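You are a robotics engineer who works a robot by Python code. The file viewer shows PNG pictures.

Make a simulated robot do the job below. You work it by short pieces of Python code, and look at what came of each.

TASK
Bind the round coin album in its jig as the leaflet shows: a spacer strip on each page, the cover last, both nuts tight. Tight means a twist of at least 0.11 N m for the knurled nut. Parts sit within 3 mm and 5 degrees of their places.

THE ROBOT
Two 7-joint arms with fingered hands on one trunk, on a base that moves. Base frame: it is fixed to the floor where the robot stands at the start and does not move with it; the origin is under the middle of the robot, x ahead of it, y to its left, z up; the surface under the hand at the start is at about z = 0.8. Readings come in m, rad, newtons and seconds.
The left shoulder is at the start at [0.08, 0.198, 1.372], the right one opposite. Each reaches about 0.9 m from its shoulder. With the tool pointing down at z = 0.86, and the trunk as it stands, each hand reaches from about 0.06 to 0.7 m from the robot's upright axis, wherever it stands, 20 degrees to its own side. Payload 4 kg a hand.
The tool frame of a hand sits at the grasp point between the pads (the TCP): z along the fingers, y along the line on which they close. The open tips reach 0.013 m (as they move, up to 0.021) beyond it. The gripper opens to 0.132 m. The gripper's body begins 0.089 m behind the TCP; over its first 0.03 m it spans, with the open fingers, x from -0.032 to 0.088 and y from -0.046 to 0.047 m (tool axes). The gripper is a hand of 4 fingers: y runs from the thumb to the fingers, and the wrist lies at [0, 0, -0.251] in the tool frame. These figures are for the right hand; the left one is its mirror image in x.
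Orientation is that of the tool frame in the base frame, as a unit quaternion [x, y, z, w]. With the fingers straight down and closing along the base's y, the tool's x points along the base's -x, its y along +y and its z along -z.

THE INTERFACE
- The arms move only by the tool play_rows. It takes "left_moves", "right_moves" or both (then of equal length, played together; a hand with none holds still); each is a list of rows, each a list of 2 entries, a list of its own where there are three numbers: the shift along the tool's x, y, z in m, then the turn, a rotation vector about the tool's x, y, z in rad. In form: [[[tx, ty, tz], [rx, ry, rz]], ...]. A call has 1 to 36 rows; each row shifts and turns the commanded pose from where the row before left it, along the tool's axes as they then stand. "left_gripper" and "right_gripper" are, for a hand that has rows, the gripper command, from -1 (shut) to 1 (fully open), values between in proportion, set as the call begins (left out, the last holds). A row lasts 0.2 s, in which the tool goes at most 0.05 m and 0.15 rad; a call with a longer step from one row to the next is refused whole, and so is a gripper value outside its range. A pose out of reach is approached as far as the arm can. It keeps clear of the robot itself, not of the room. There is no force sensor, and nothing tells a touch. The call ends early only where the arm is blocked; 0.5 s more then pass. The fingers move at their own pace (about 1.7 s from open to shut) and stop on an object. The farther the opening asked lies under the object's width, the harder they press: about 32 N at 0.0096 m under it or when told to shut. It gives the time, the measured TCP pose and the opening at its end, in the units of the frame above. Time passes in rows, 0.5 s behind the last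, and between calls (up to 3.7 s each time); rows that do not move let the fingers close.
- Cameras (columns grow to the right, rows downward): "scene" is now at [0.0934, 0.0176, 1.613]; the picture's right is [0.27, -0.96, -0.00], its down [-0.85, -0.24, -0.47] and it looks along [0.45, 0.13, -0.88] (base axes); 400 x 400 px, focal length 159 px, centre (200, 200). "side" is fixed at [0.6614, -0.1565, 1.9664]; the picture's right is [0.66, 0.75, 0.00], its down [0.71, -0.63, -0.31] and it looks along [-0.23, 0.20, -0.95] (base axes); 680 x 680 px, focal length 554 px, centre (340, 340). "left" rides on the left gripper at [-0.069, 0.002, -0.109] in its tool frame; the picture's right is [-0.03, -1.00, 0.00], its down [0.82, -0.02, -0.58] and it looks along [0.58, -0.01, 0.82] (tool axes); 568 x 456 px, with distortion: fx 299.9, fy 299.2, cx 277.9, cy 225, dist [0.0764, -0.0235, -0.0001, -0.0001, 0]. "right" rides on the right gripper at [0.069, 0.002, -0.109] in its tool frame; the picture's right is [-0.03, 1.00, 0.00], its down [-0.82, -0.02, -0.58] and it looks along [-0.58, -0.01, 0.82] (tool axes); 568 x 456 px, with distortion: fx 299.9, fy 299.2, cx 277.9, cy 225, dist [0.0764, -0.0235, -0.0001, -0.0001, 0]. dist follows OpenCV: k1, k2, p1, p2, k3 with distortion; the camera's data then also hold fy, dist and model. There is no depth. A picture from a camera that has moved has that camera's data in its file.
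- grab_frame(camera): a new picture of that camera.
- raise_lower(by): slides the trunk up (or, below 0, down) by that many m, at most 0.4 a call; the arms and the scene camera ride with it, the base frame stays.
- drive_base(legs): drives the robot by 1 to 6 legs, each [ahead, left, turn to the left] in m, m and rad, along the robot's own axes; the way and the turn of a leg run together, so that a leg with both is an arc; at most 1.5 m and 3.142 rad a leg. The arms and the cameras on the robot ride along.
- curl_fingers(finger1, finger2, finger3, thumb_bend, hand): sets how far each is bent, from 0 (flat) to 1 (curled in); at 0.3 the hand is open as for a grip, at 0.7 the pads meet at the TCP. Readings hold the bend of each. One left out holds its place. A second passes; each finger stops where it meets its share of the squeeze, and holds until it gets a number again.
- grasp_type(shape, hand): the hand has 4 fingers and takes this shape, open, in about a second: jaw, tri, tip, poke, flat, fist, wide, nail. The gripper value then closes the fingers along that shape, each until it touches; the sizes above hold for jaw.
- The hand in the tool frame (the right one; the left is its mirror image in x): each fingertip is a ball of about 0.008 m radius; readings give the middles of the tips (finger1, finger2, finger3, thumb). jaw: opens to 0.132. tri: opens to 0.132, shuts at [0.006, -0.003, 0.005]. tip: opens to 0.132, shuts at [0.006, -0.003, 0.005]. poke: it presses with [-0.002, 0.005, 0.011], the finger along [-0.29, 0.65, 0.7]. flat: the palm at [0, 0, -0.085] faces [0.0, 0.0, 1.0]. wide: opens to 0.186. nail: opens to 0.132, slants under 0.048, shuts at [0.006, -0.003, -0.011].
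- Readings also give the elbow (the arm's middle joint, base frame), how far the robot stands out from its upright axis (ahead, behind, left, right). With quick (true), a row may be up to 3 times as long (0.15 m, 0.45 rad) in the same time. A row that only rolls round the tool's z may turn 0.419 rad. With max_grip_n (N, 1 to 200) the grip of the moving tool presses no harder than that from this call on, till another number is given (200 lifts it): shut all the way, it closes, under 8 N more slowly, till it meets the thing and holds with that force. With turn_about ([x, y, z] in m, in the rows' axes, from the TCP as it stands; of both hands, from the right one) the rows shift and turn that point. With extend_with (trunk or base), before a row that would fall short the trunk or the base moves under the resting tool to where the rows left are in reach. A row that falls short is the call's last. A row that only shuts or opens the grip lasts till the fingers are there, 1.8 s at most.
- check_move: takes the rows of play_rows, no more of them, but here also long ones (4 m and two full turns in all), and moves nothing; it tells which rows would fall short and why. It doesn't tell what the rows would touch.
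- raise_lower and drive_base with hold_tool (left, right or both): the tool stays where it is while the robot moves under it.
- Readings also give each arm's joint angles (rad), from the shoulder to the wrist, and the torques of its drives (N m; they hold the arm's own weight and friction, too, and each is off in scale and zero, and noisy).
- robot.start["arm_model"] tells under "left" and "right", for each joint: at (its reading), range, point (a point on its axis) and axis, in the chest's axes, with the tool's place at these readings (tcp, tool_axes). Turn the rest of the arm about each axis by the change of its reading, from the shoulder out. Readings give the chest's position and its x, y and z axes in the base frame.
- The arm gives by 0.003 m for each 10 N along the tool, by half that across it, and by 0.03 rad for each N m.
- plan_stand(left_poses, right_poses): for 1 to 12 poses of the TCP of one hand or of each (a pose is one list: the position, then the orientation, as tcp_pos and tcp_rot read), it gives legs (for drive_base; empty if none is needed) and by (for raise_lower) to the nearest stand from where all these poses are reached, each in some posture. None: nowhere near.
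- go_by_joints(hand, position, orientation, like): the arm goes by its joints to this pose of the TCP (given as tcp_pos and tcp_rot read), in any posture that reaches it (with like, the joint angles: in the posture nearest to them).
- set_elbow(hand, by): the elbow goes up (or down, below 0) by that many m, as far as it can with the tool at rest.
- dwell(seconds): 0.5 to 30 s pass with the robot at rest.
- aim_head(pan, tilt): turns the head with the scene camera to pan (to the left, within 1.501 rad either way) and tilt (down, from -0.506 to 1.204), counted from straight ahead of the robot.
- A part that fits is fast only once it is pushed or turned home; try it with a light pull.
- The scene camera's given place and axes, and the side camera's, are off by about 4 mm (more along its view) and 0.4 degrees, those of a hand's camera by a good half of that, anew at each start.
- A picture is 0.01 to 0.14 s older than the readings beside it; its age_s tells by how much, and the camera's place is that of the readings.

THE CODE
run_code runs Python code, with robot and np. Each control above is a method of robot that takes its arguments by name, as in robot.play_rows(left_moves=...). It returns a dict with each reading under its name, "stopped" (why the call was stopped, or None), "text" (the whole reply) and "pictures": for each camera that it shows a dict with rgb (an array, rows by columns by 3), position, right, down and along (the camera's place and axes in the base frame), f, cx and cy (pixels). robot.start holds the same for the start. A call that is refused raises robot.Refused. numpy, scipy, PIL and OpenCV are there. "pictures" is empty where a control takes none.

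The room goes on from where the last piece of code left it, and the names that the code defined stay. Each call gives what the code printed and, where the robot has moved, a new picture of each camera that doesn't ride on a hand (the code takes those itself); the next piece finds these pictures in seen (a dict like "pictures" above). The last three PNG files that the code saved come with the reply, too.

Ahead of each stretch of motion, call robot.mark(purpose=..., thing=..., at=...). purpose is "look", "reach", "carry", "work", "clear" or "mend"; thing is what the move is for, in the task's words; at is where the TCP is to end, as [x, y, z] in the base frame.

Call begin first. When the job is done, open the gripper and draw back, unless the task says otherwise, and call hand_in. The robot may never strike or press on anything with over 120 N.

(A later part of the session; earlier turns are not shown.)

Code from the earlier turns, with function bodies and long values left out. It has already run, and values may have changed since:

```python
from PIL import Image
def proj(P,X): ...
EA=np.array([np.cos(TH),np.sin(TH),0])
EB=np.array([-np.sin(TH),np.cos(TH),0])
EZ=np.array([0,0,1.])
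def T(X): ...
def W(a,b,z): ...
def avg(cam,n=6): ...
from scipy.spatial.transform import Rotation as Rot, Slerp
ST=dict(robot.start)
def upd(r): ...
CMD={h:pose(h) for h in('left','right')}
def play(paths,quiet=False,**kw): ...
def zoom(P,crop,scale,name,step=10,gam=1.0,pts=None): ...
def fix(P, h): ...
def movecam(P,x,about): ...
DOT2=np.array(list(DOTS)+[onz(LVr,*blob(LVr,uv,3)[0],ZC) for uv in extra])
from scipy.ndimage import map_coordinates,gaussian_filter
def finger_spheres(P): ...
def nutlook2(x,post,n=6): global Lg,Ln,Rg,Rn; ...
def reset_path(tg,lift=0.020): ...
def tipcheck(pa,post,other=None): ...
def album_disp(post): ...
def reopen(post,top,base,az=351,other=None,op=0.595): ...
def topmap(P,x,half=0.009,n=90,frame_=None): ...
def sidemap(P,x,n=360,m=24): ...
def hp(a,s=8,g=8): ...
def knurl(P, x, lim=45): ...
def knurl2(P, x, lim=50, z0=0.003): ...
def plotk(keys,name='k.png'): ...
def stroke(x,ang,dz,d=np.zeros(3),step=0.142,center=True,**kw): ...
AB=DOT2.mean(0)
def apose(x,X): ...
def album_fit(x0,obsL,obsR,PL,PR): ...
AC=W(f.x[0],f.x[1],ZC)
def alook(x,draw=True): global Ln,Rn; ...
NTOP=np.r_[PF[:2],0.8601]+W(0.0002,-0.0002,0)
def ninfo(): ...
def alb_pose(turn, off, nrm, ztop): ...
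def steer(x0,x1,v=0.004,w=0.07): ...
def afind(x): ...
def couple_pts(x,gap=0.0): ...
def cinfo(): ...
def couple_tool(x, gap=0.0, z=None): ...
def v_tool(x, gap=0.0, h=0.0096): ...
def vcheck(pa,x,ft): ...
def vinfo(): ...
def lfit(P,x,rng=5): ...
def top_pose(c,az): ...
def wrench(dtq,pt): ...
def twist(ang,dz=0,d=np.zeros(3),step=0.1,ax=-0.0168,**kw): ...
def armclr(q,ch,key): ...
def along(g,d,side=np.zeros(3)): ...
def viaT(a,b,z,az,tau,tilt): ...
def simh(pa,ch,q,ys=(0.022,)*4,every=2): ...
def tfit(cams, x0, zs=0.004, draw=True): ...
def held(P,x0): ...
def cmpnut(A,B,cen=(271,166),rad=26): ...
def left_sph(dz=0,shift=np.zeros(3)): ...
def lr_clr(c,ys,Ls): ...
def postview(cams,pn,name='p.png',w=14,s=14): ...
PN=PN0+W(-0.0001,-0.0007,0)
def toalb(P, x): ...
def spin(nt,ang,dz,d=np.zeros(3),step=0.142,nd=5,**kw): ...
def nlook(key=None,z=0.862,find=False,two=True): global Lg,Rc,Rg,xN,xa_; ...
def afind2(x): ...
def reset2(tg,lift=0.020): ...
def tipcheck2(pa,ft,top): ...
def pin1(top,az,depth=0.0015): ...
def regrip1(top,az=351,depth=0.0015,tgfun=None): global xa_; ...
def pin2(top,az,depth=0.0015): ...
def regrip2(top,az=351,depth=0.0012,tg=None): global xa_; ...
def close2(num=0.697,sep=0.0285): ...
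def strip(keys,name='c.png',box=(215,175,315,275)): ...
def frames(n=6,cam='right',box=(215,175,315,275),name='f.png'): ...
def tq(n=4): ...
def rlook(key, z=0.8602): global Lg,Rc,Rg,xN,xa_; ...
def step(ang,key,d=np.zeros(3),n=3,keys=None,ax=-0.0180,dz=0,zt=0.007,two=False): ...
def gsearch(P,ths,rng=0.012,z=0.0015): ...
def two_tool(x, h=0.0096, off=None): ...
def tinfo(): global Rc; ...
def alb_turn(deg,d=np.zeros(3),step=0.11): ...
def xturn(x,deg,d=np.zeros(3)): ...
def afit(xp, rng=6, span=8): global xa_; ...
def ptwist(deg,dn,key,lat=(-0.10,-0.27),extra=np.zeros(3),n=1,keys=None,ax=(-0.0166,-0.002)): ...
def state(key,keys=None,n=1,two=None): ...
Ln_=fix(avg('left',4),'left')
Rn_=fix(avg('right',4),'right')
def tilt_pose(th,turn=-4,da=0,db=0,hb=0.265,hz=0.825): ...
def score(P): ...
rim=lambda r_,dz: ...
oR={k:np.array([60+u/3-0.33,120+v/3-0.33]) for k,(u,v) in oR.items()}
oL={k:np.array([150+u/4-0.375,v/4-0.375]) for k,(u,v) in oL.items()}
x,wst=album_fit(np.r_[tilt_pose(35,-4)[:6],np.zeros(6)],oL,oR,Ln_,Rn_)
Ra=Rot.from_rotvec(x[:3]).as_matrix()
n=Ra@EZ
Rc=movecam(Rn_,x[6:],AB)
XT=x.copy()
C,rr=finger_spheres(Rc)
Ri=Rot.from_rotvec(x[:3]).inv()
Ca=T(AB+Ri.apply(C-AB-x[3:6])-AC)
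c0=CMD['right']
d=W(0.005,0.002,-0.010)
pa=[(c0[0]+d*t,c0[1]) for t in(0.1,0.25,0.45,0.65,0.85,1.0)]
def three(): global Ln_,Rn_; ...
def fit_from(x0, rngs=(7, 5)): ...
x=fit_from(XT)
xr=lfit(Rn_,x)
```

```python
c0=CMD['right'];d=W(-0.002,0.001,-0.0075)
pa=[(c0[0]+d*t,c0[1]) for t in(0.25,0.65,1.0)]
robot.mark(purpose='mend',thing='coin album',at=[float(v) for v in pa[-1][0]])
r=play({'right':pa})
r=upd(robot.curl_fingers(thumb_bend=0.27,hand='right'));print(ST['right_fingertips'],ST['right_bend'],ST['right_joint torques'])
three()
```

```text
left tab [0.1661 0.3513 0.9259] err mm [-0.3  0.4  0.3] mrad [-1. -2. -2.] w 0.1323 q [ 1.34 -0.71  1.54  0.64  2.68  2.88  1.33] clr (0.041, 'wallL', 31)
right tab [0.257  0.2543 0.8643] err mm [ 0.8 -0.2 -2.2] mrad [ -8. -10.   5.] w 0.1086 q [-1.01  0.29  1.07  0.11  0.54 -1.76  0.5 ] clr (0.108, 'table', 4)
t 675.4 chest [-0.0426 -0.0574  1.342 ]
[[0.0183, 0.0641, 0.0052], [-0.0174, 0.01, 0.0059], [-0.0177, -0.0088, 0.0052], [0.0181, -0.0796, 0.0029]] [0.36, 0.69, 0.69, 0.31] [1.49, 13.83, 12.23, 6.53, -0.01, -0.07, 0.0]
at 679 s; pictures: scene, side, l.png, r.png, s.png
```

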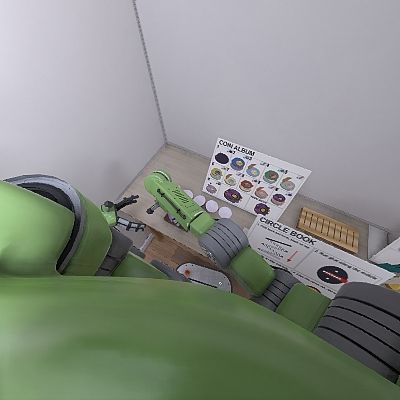

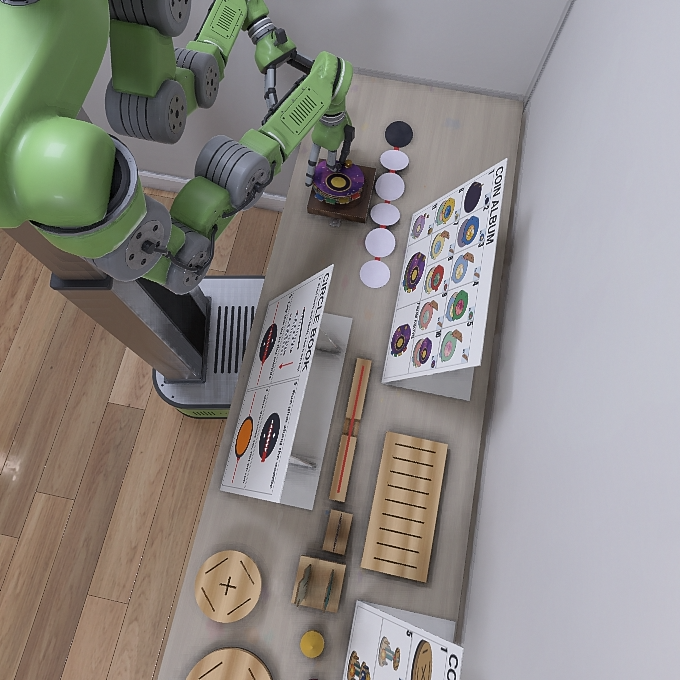

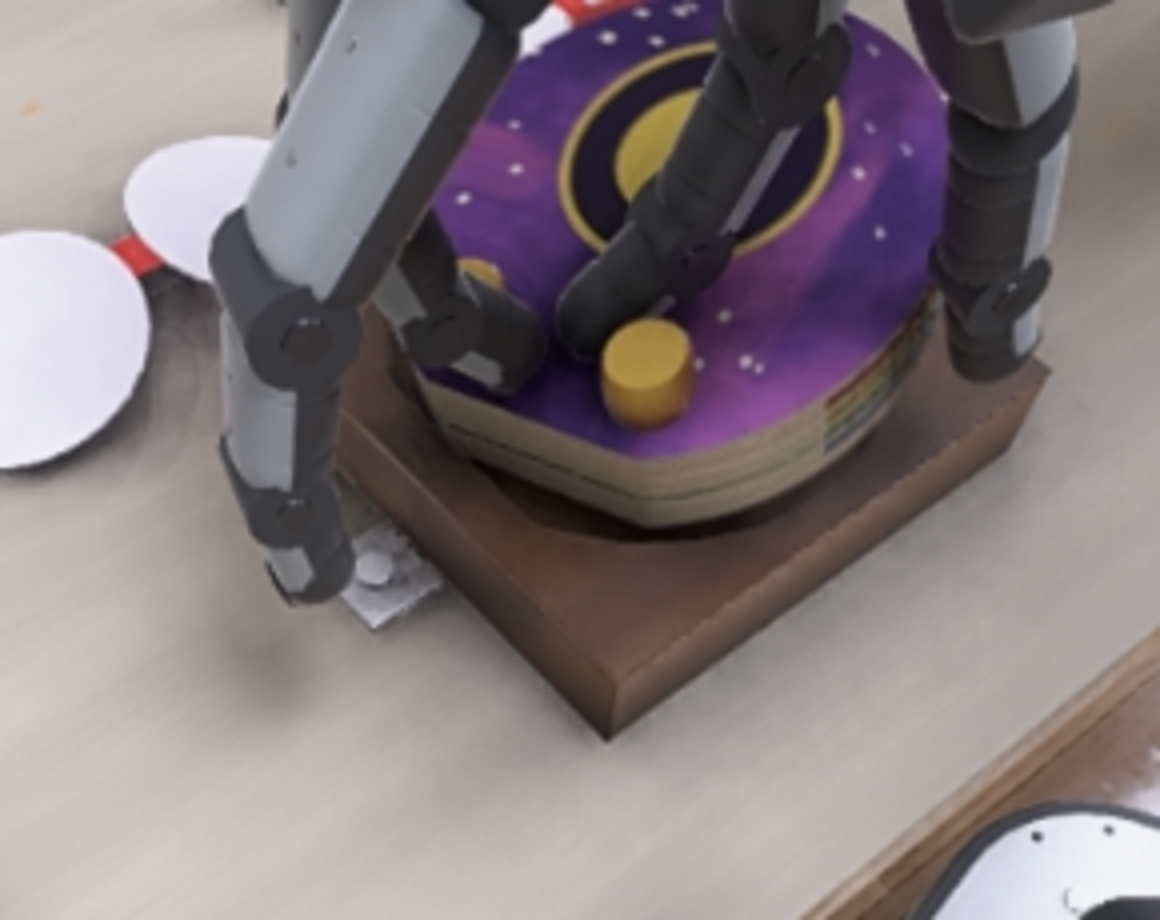

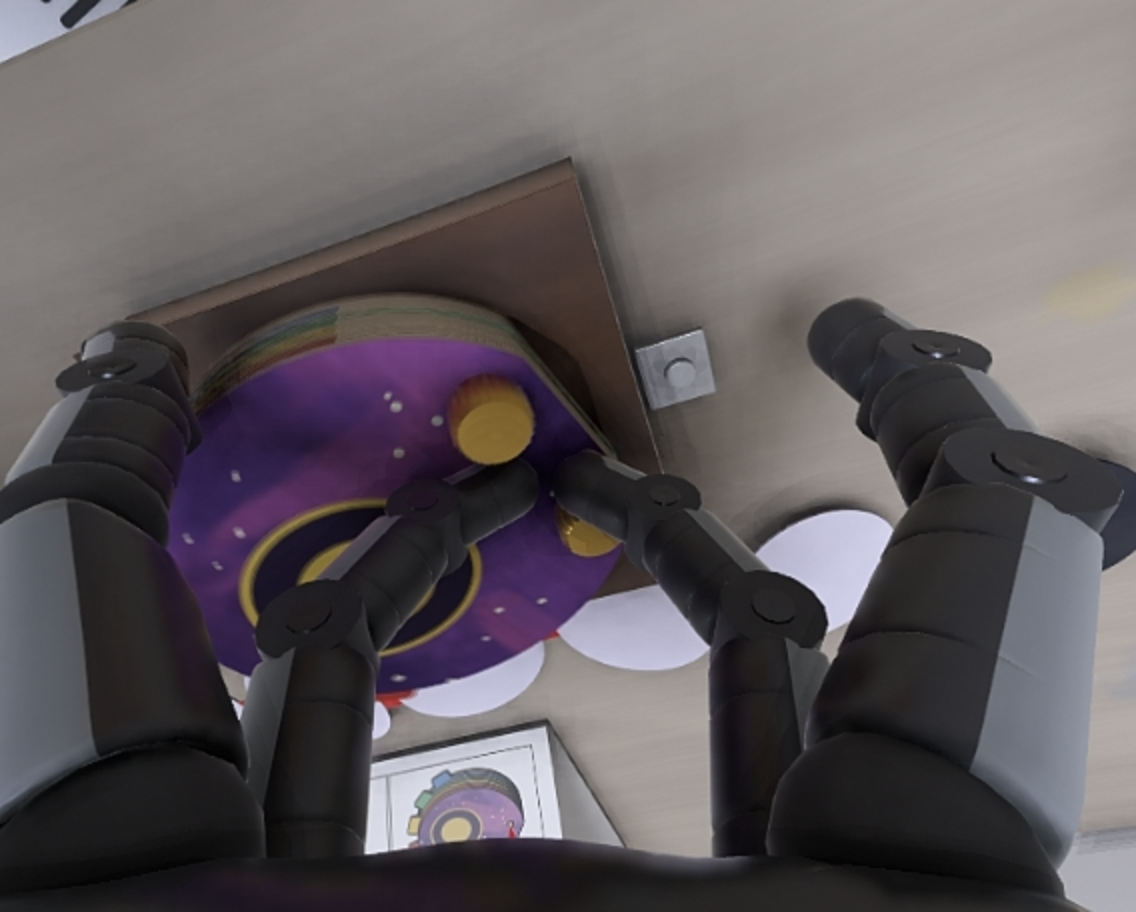

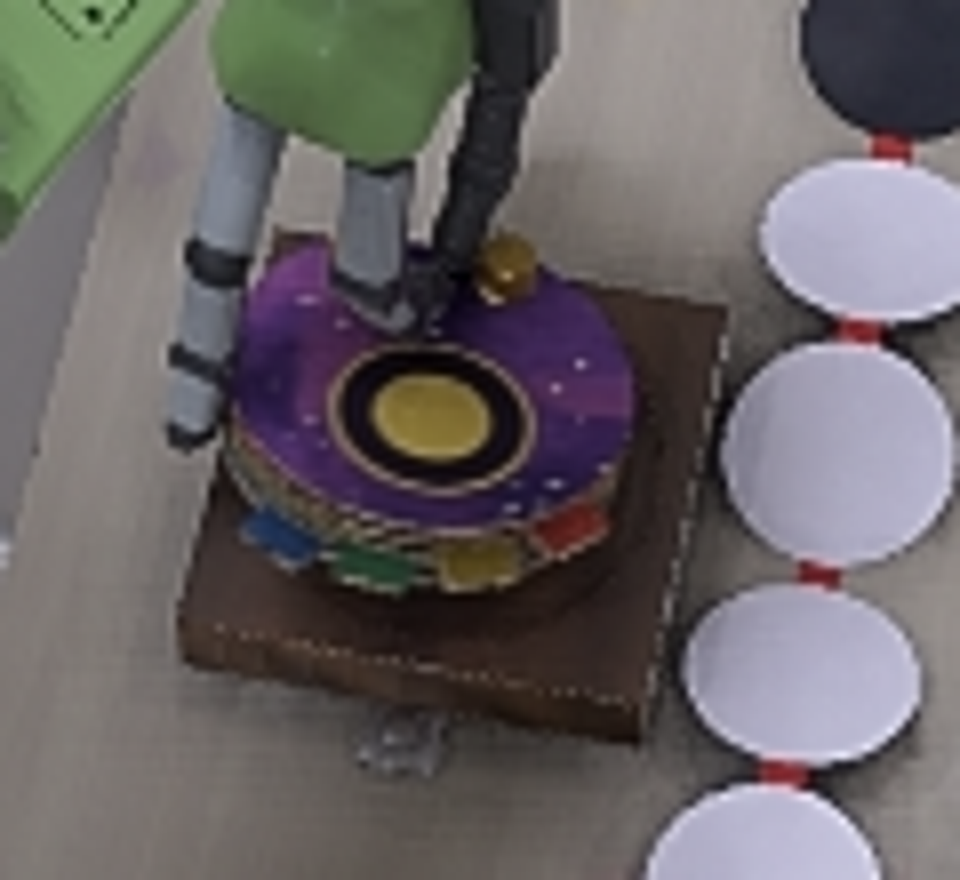

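```python
robot.mark(purpose='mend',thing='coin album',at=[float(v) for v in CMD['right'][0]])
r=upd(robot.curl_fingers(finger3=0.58,hand='right'));print(ST['time'],ST['right_fingertips'],ST['right_bend'],ST['right_joint torques'])
three()
```

```text
680.4 [[0.0183, 0.0641, 0.0052], [-0.0174, 0.01, 0.0059], [-0.0185, -0.0311, 0.0053], [0.0181, -0.0811, 0.0027]] [0.36, 0.69, 0.56, 0.31] [1.09, 14.27, 11.85, 6.45, -0.04, 0.28, -0.11]
at 683 s; pictures: scene, side, l.png, r.png, s.png
```

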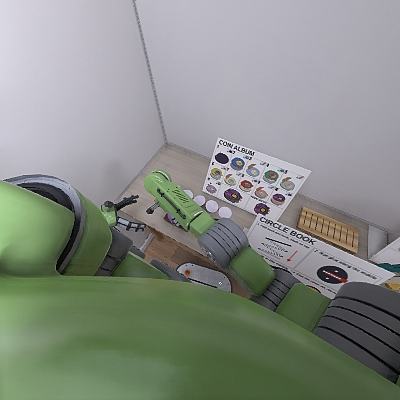

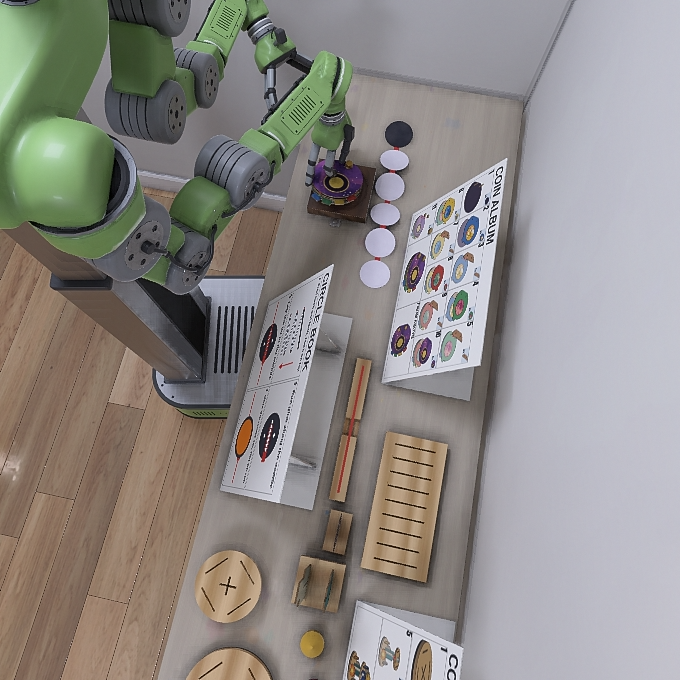

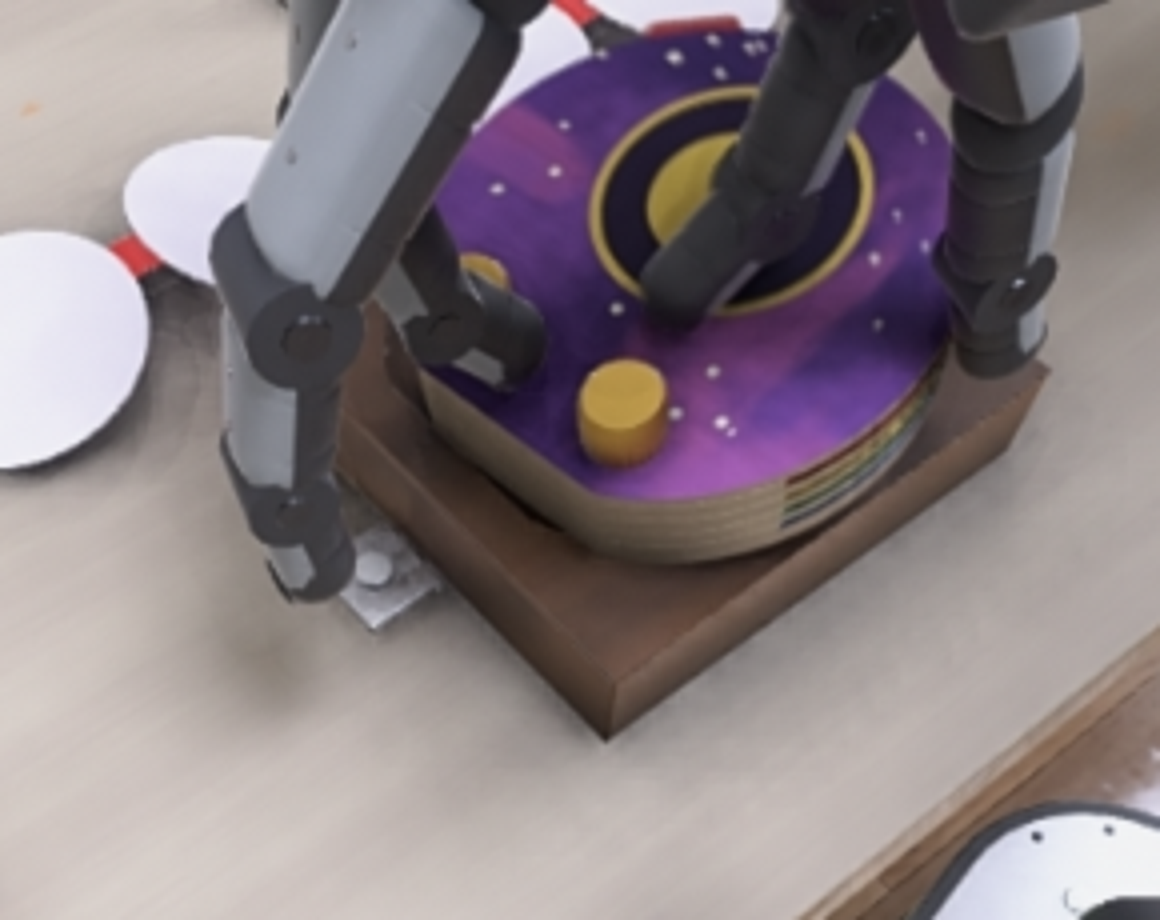

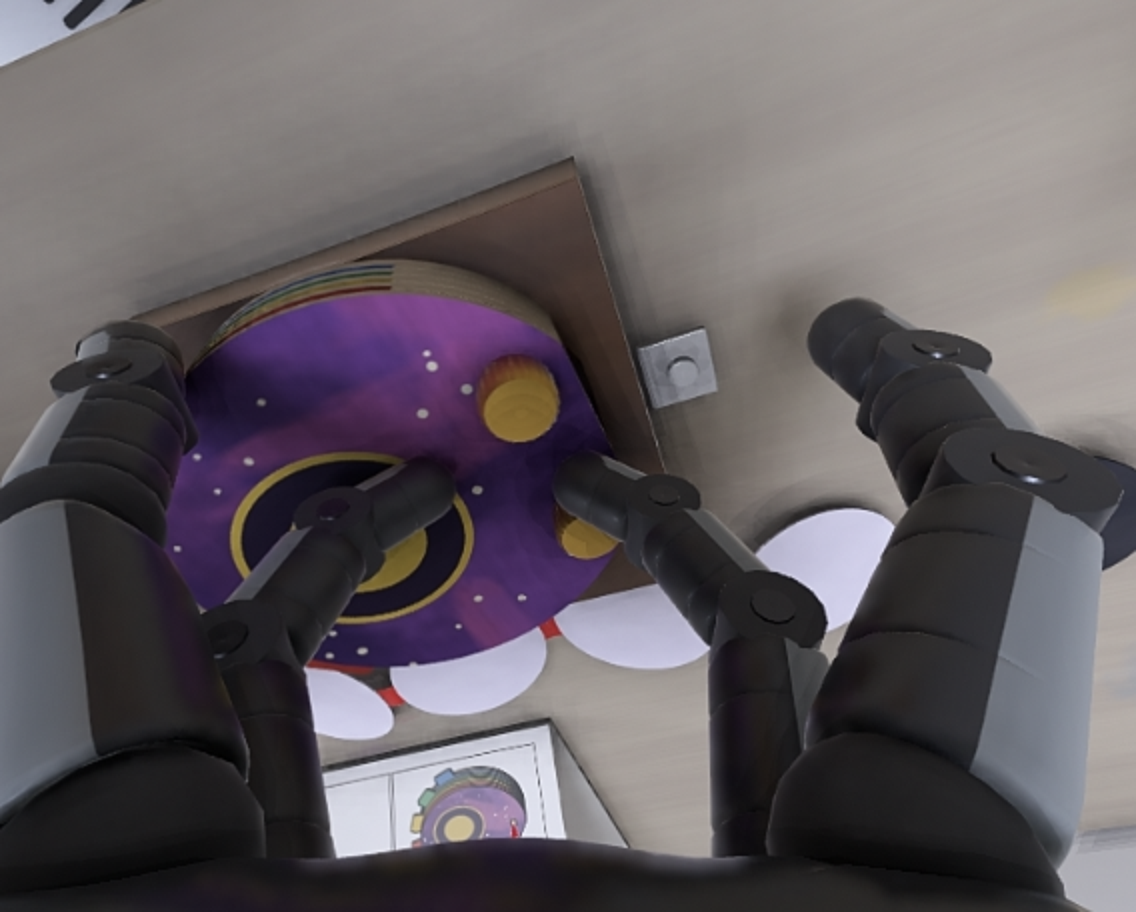

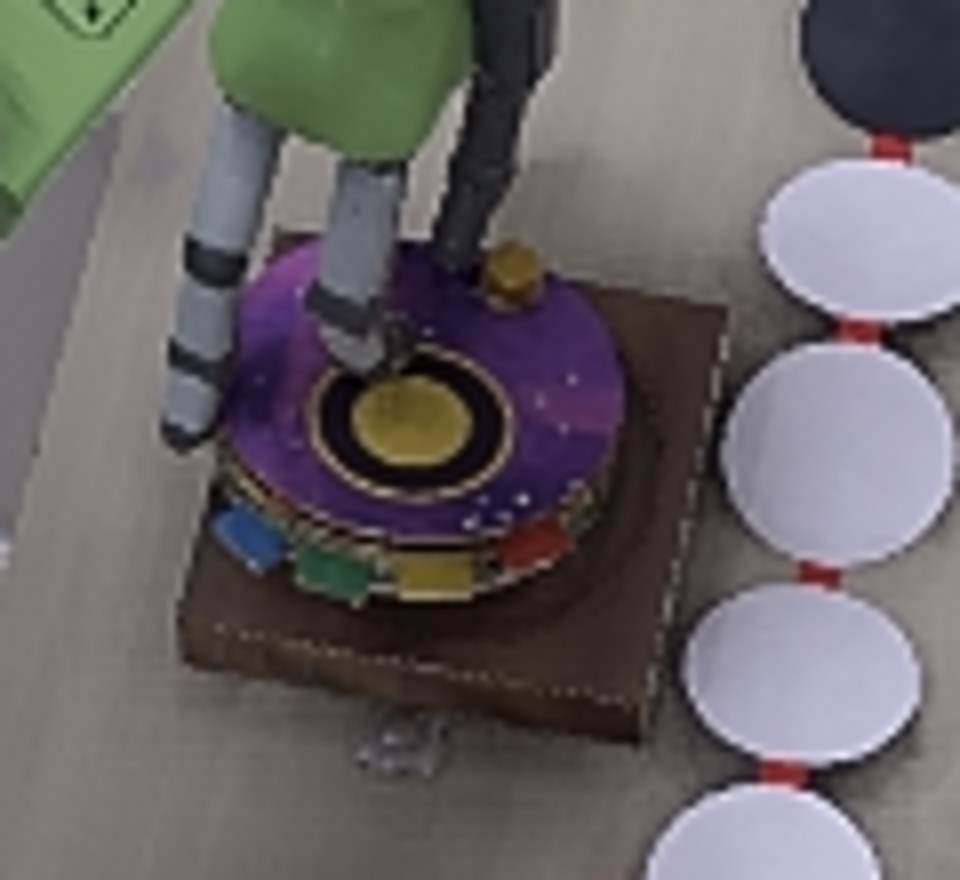

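```python
oR={4:(431,367),5:(466,389),3:(422,413),17:(261,402),15:(248,461),16:(197,456),14:(217,491),13:(177,548),2:(477,490),0:(478,598),1:(521,597),9:(458,626),10:(362,651)}
oR={k:np.array([u/2-0.25,v/2-0.25]) for k,(u,v) in oR.items()}
oL={4:(721,422),5:(675,413),3:(712,372),2:(616,309),17:(878,324),15:(874,259),14:(896,215),16:(925,246),13:(921,135),0:(555,171),1:(497,189),9:(564,125),10:(674,57),11:(713,40),12:(720,73)}
oL={k:np.array([150+u/4-0.375,v/4-0.375]) for k,(u,v) in oL.items()}
def report_pose(x,P):
    Ra=Rot.from_rotvec(x[:3]).as_matrix();n=Ra@EZ;print('tilt %.1f'%np.degrees(np.arccos(n[2])),T(n),'turn %.1f'%np.degrees(np.arctan2((Ra@EA)@EB,(Ra@EA)@EA)),'centre',np.round(1000*T(apose(x,AC)-AC),1))
    C,rr=finger_spheres(movecam(P,x[6:],AB));Ca=T(AB+Rot.from_rotvec(x[:3]).inv().apply(C-AB-x[3:6])-AC)
    for nm,sl in zip(('f1','f2','f3','thumb'),range(0,96,24)):
        print(nm,np.round(np.c_[1000*Ca[sl:sl+9:4],1000*np.hypot(Ca[sl:sl+9:4,0],Ca[sl:sl+9:4,1])],1).tolist())
    a_=np.radians(np.arange(0,360,45));X=AC-EZ*0.0228+0.058*(np.cos(a_)[:,None]*EA+np.sin(a_)[:,None]*EB);print('rim bottom rise',np.round(1000*(apose(x,X)-X)[:,2],1))
x,wst=album_fit(np.r_[tilt_pose(7,-8,-0.015)[:6],np.zeros(6)],oL,oR,Ln_,Rn_);print(wst);report_pose(x,Rn_);XT=x.copy()
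three()
xr=lfit(Rn_,XT,rng=14);xl=lfit(Ln_,XT,rng=10);report_pose(np.r_[xr,np.zeros(6)],Rn_)
```

```text
3.4184868481882447
tilt 11.8 [0.0356 0.2022 0.9787] turn 5.1 centre [-12.3   4.2  11.5]
f1 [[-9.6, 106.5, 23.1, 107.0], [-10.1, 105.0, 35.9, 105.5], [-10.4, 103.8, 45.5, 104.4]]
f2 [[4.0, 44.3, 11.0, 44.5], [6.8, 51.0, 22.6, 51.4], [8.8, 55.9, 31.3, 56.6]]
f3 [[-9.9, 6.4, 3.3, 11.8], [-12.9, -1.4, 13.0, 13.0], [-15.1, -7.3, 20.3, 16.8]]
thumb [[-62.2, -26.1, -3.9, 67.5], [-61.4, -24.5, 10.1, 66.1], [-60.8, -23.2, 20.6, 65.1]]
rim bottom rise [ 8.8  1.6  0.5  6.1 15.1 22.3 23.5 17.9]
1 max 0.00 turn 5.13 normal [ 35.4 202.3] centre [-4.29 10.25 14.8 ]
Traceback (most recent call last):
  File "code368", line 13, in <module>
    xr=lfit(Rn_,XT,rng=14);xl=lfit(Ln_,XT,rng=10);report_pose(np.r_[xr,np.zeros(6)],Rn_)
                              ~~~~^^^^^^^^^^^^^^^
  File "code252", line 16, in lfit
    f=least_squares(lambda y:((proj(P,apose(y,DOT2[list(o)]))-np.array(list(o.values())))/0.25).ravel(),x[:6],x_scale=0.001,loss='soft_l1');e=np.linalg.norm(f.fun.reshape(-1,2),axis=1)*0.25
  File "code252", line 16, in <lambda>
    f=least_squares(lambda y:((proj(P,apose(y,DOT2[list(o)]))-np.array(list(o.values())))/0.25).ravel(),x[:6],x_scale=0.001,loss='soft_l1');e=np.linalg.norm(f.fun.reshape(-1,2),axis=1)*0.25
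                               ~~~~~~~~~~~~~~~~~~~~~~~~~~~~~~^~~~~~~~~~~~~~~~~~~~~~~~~~~
ValueError: operands could not be broadcast together with shapes (0,2) (0,)
at 689 s; pictures: l.png, r.png, s.png
```

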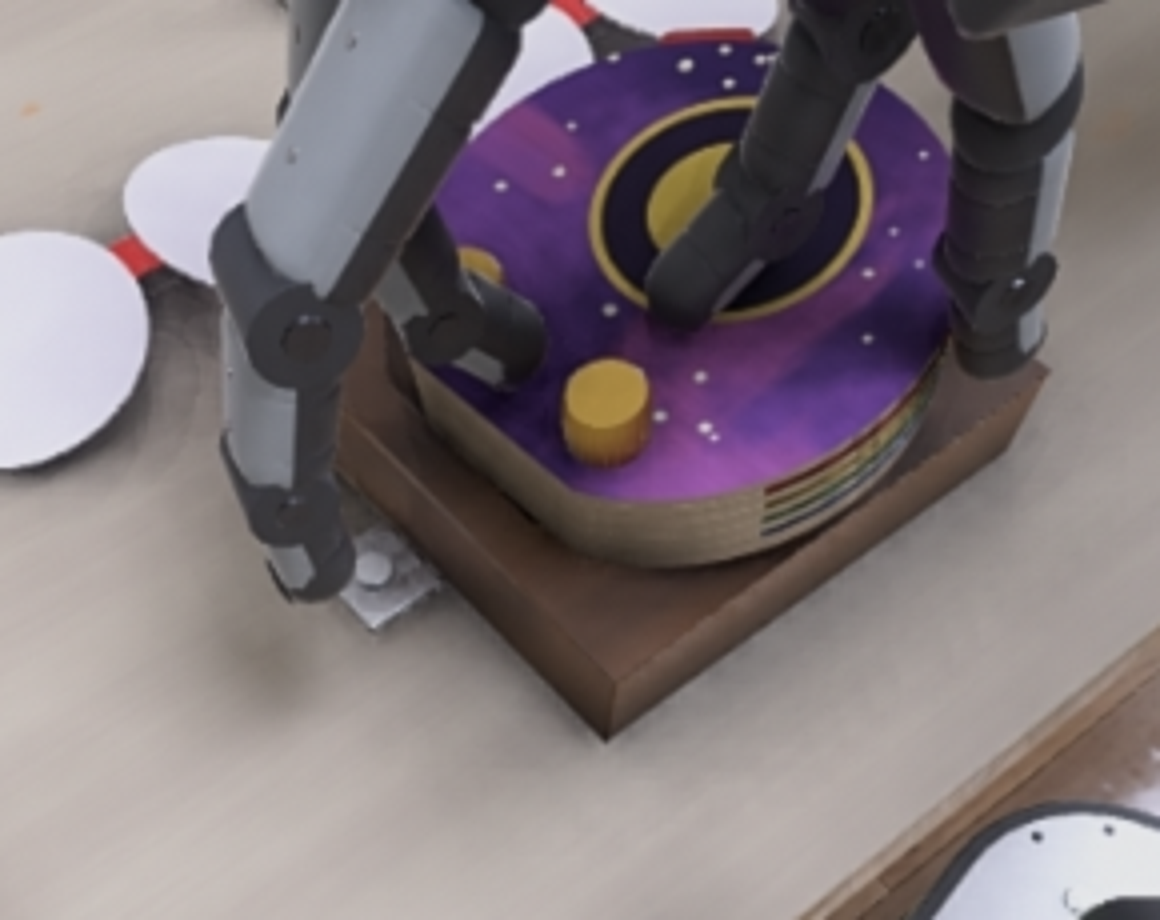

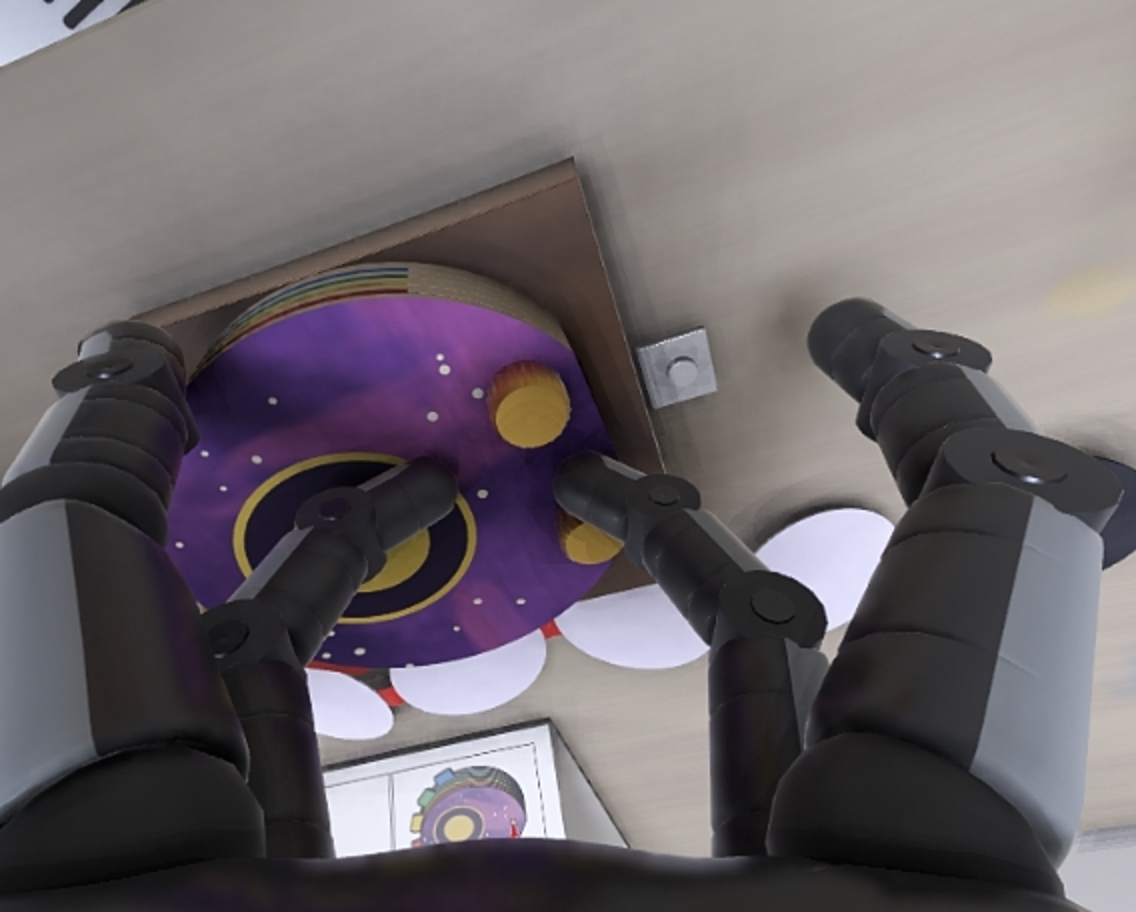

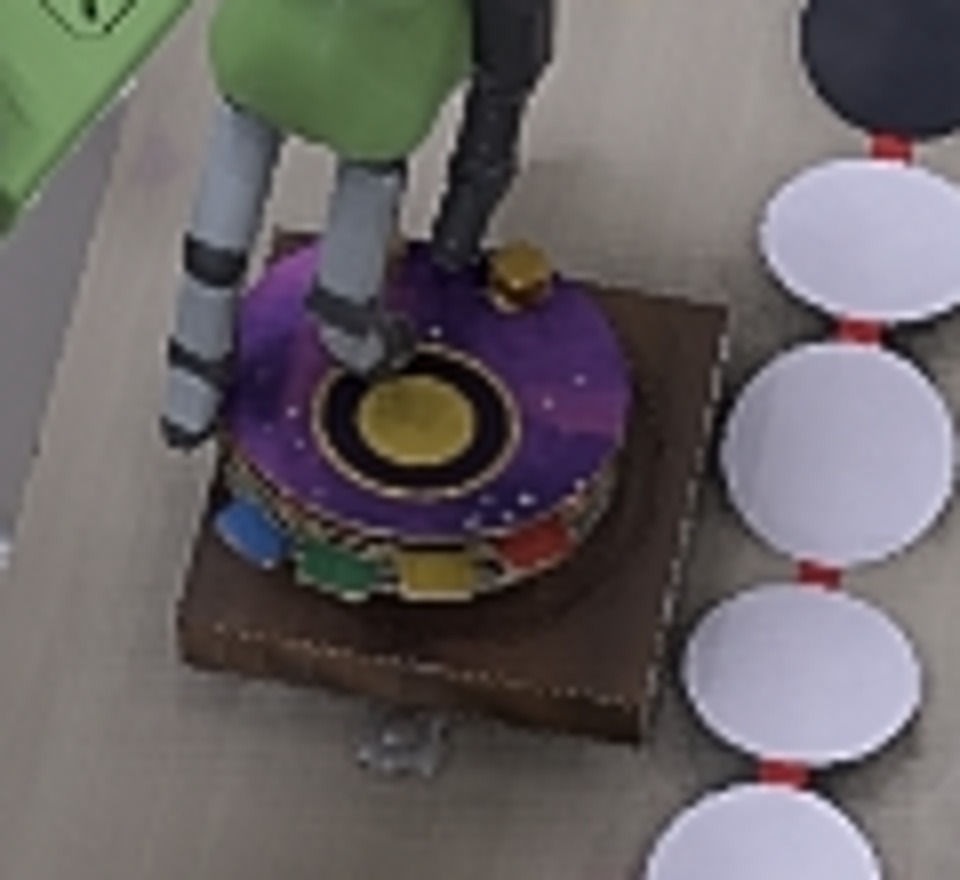

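```python
import inspect
three()
print(ST.keys())
print(ST['text'] if 'text' in ST else ST)
```

```text
dict_keys(['stopped', 'text', 'time', 'left_tcp_pos', 'left_tcp_rot', 'left_grip_width', 'left_shape', 'left_bend', 'left_fingertips', 'left_joint angles', 'left_joint torques', 'left_elbow', 'right_tcp_pos', 'right_tcp_rot', 'right_grip_width', 'right_shape', 'right_bend', 'right_fingertips', 'right_joint angles', 'right_joint torques', 'right_elbow', 'trunk travel left (down, up)', 'robot x, y, heading', 'stands out', 'chest position', 'chest axes', 'head pan, tilt', 'pictures', 'arm_model', "right joints allow a turn about the tool's z of", "left joints allow a turn about the tool's z of", 'stopped in row 4 (right hand)', 'right hand out of reach, approached as far as the arm can', 'taken'])
time: 0.0
left_tcp_pos: [0.2975, 0.1109, 1.0223]
left_tcp_rot: [0.0, 1.0, -0.001, 0.001]
left_grip_width: 0.1323
left_shape: jaw
left_bend: [0.3, 0.3, 0.3, 0.3]
left_fingertips: [[-0.0174, 0.0739, 0.0046], [0.0176, 0.0737, 0.005], [0.0174, -0.074, 0.0051], [-0.018, -0.0731, 0.0049]]
left_joint angles: [-0.379, -1.161, 1.573, 1.639, 1.885, 2.819, -2.449]
left_joint torques: [0.43, 1.33, 9.94, 5.43, 0.02, -0.02, -0.02]
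left_elbow: [0.0294, 0.2173, 1.1635]
right_tcp_pos: [0.3544, -0.1561, 1.0226]
right_tcp_rot: [-0.001, 1.0, 0.001, 0.0]
right_grip_width: 0.1319
right_shape: jaw
right_bend: [0.3, 0.3, 0.3, 0.3]
right_fingertips: [[0.0181, 0.0741, 0.0052], [-0.0173, 0.0743, 0.0055], [-0.0184, -0.074, 0.005], [0.0178, -0.0749, 0.0044]]
right_joint angles: [-0.148, -0.981, 1.627, 1.403, 1.892, 2.812, 0.469]
right_joint torques: [1.14, 2.67, 10.7, 6.61, 0.06, -0.12, -0.03]
right_elbow: [0.068, -0.1974, 1.1663]
trunk travel left (down, up): [-0.782, 0.058]
robot x, y, heading: [0.0032, 0.0017, 0.001]
stands out: [0.415, 0.275, 0.325, 0.278]
chest position: [0.0002, -0.0004, 1.3718]
chest axes: [[1.0, 0.0, -0.0006], [0.0, 1.0, 0.0], [0.0006, 0.0, 1.0]]
head pan, tilt: [0.274, 1.084]
at 695 s; pictures: l.png, r.png, s.png
```

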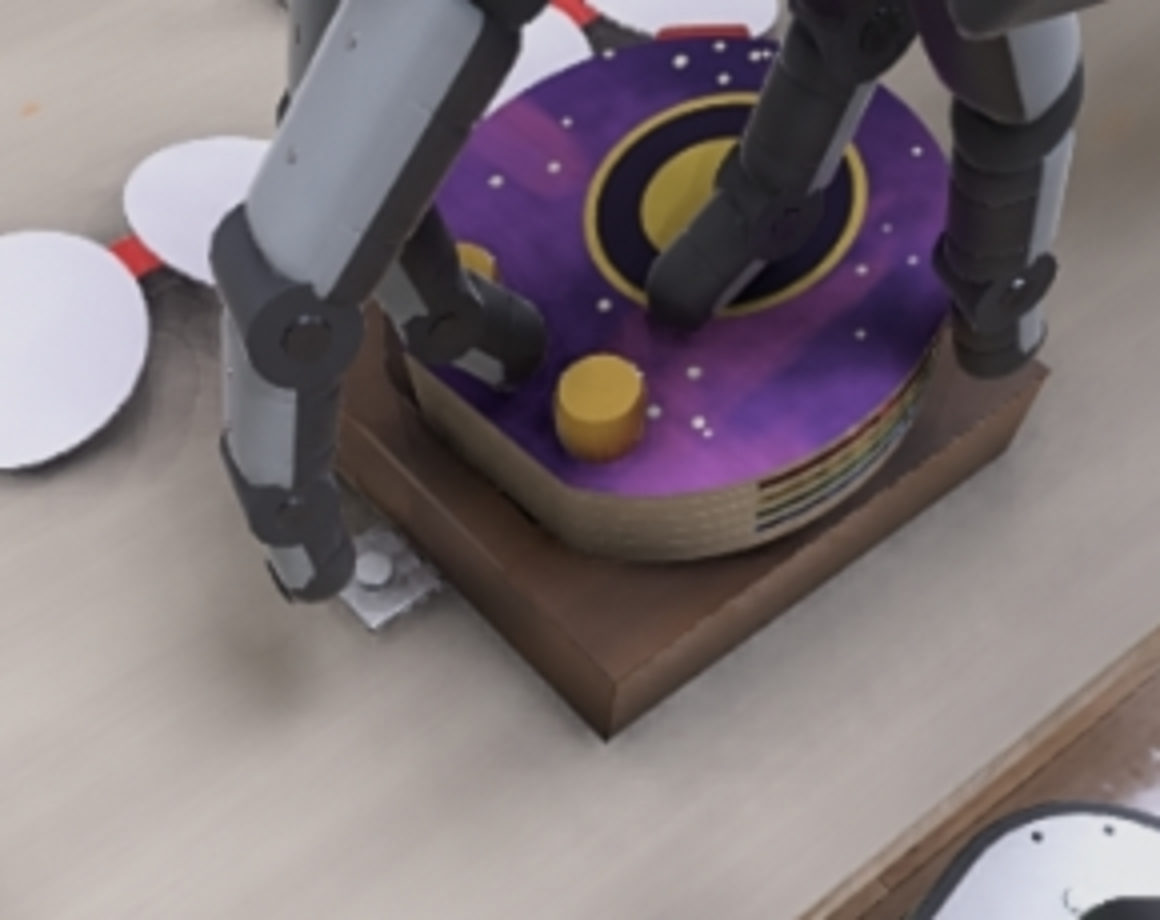

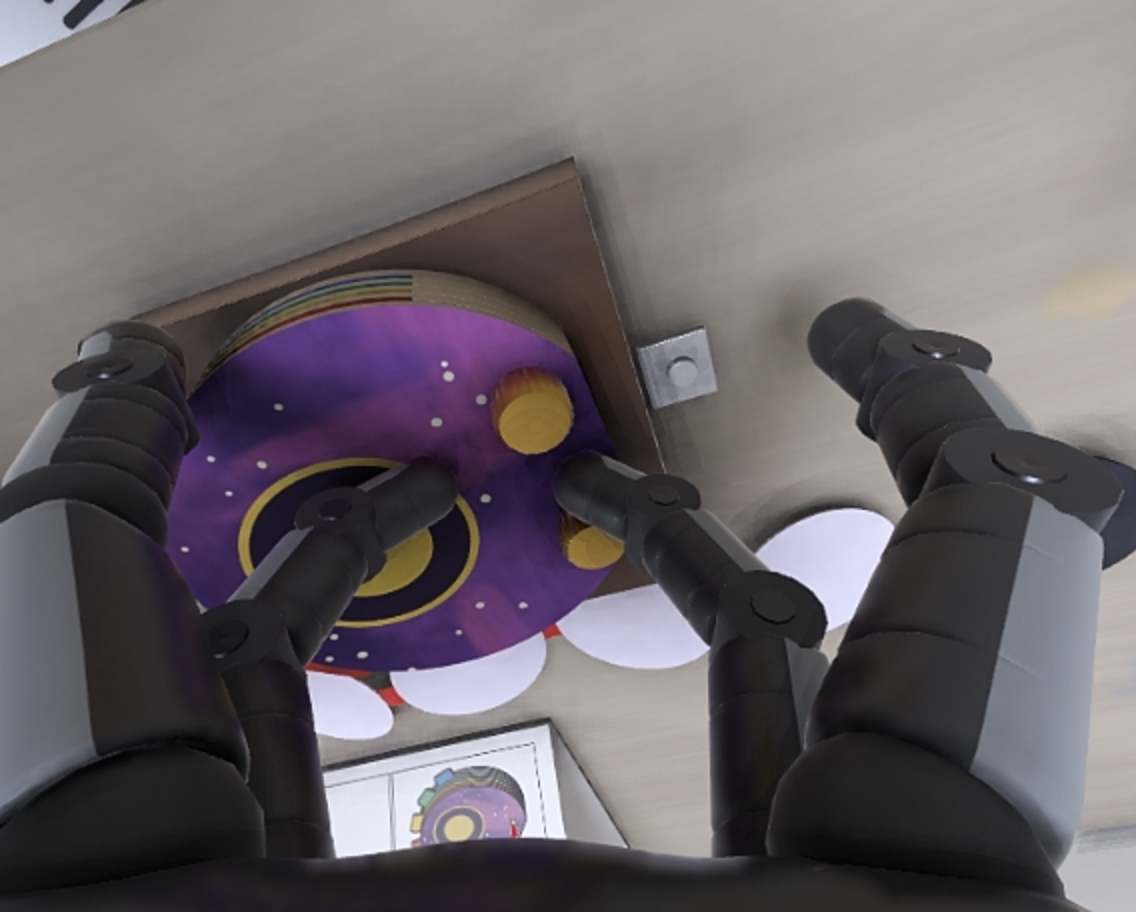

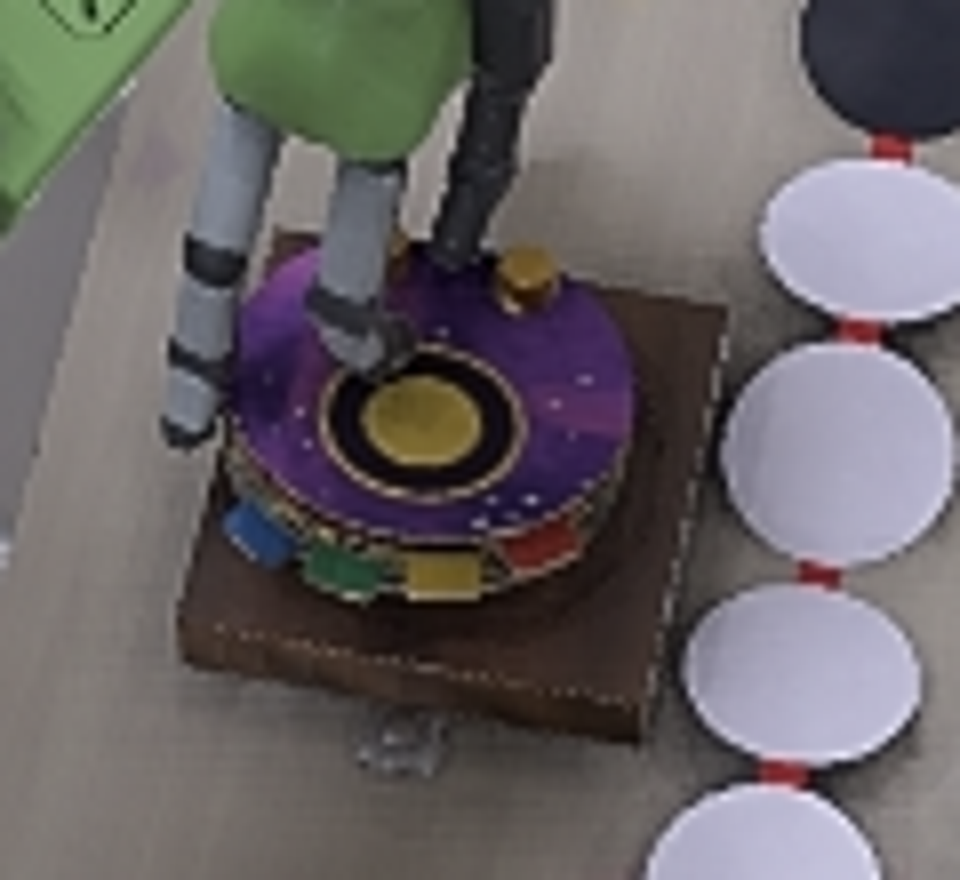

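```python
print({k:ST[k] for k in ST if k.startswith('right_')}, ST['time'])
print(XT)
report_pose(XT,Rn_)
```

```text
{'right_tcp_pos': [0.0538, 0.3584, 0.8655], 'right_tcp_rot': [-0.169, 0.986, 0.005, 0.005], 'right_grip_width': 0.1296, 'right_shape': 'fingers', 'right_bend': [0.36, 0.69, 0.56, 0.31], 'right_fingertips': [[0.0183, 0.0641, 0.0052], [-0.0174, 0.01, 0.0059], [-0.0185, -0.0311, 0.0053], [0.0181, -0.0811, 0.0027]], 'right_joint angles': [-1.014, 0.288, 1.079, 0.112, 0.536, -1.766, 0.501], 'right_joint torques': [1.09, 14.27, 11.85, 6.45, -0.04, 0.28, -0.11], 'right_elbow': [0.1406, 0.0657, 1.1842]} 680.4
[-0.1887 -0.0847  0.0942 -0.012  -0.0038  0.0123 -0.0093 -0.0032  0.0205 -0.0005  0.0006  0.0031]
tilt 11.8 [0.0356 0.2022 0.9787] turn 5.1 centre [-12.3   4.2  11.5]
f1 [[-9.8, 106.6, 23.3, 107.0], [-10.2, 105.0, 36.1, 105.5], [-10.6, 103.9, 45.7, 104.4]]
f2 [[3.9, 44.4, 11.2, 44.6], [6.7, 51.0, 22.8, 51.4], [8.7, 56.0, 31.5, 56.6]]
f3 [[-10.0, 6.5, 3.4, 11.9], [-13.0, -1.4, 13.1, 13.0], [-15.2, -7.2, 20.4, 16.8]]
thumb [[-62.3, -26.1, -3.8, 67.5], [-61.5, -24.4, 10.2, 66.1], [-60.8, -23.2, 20.7, 65.1]]
rim bottom rise [ 8.8  1.6  0.5  6.1 15.1 22.3 23.5 17.9]
at 695 s; pictures: none, as the robot has not moved
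```

```python
def tfit(x0,rng=8,verbose=True):
    # 6-dof search near x0 in the left picture, then a dot fit
    P=Ln_;g=gaussian_filter(P['rgb'][...,1].astype(float),1.0)-gaussian_filter(P['rgb'][...,1].astype(float),3.0)
    y=x0.copy()
    try:
        y[:6]=lfit(P,x0,rng=rng)
    except Exception as e: print('fit failed',e)
    if verbose: report_pose(y,Rn_)
    return y
XT=tfit(XT)
zoom(Ln_,(230,0,410,180),5,'l.png',step=20,gam=0.8,pts=proj(Ln_,apose(XT,np.vstack([DOT2,NTOP,np.r_[PN[:2],0.86]]))))
zoom(Rn_,(150,210,270,290),9,'r.png',step=20,gam=0.6)
zoom(Ln_,(295,45,365,95),16,'s.png',step=20,gam=0.6)
```

```text
4 max 0.03 turn 1.96 normal [ 29.2 194. ] centre [-9.53  3.96  9.98]
tilt 11.3 [0.0292 0.194  0.9806] turn 2.0 centre [-9.5  4.  10. ]
f1 [[-18.5, 106.0, 23.9, 107.6], [-18.8, 104.6, 36.8, 106.2], [-19.0, 103.5, 46.4, 105.2]]
f2 [[-1.4, 44.6, 12.2, 44.7], [1.1, 51.5, 23.8, 51.5], [2.9, 56.6, 32.4, 56.7]]
f3 [[-13.1, 5.9, 4.8, 14.4], [-15.6, -2.0, 14.7, 15.7], [-17.4, -7.9, 22.0, 19.1]]
thumb [[-63.5, -29.6, -1.7, 70.1], [-62.7, -27.8, 12.2, 68.6], [-62.1, -26.5, 22.7, 67.5]]
rim bottom rise [ 8.3  1.  -0.8  4.  12.5 19.8 21.6 16.8]
at 695 s; pictures: l.png, r.png, s.png
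```

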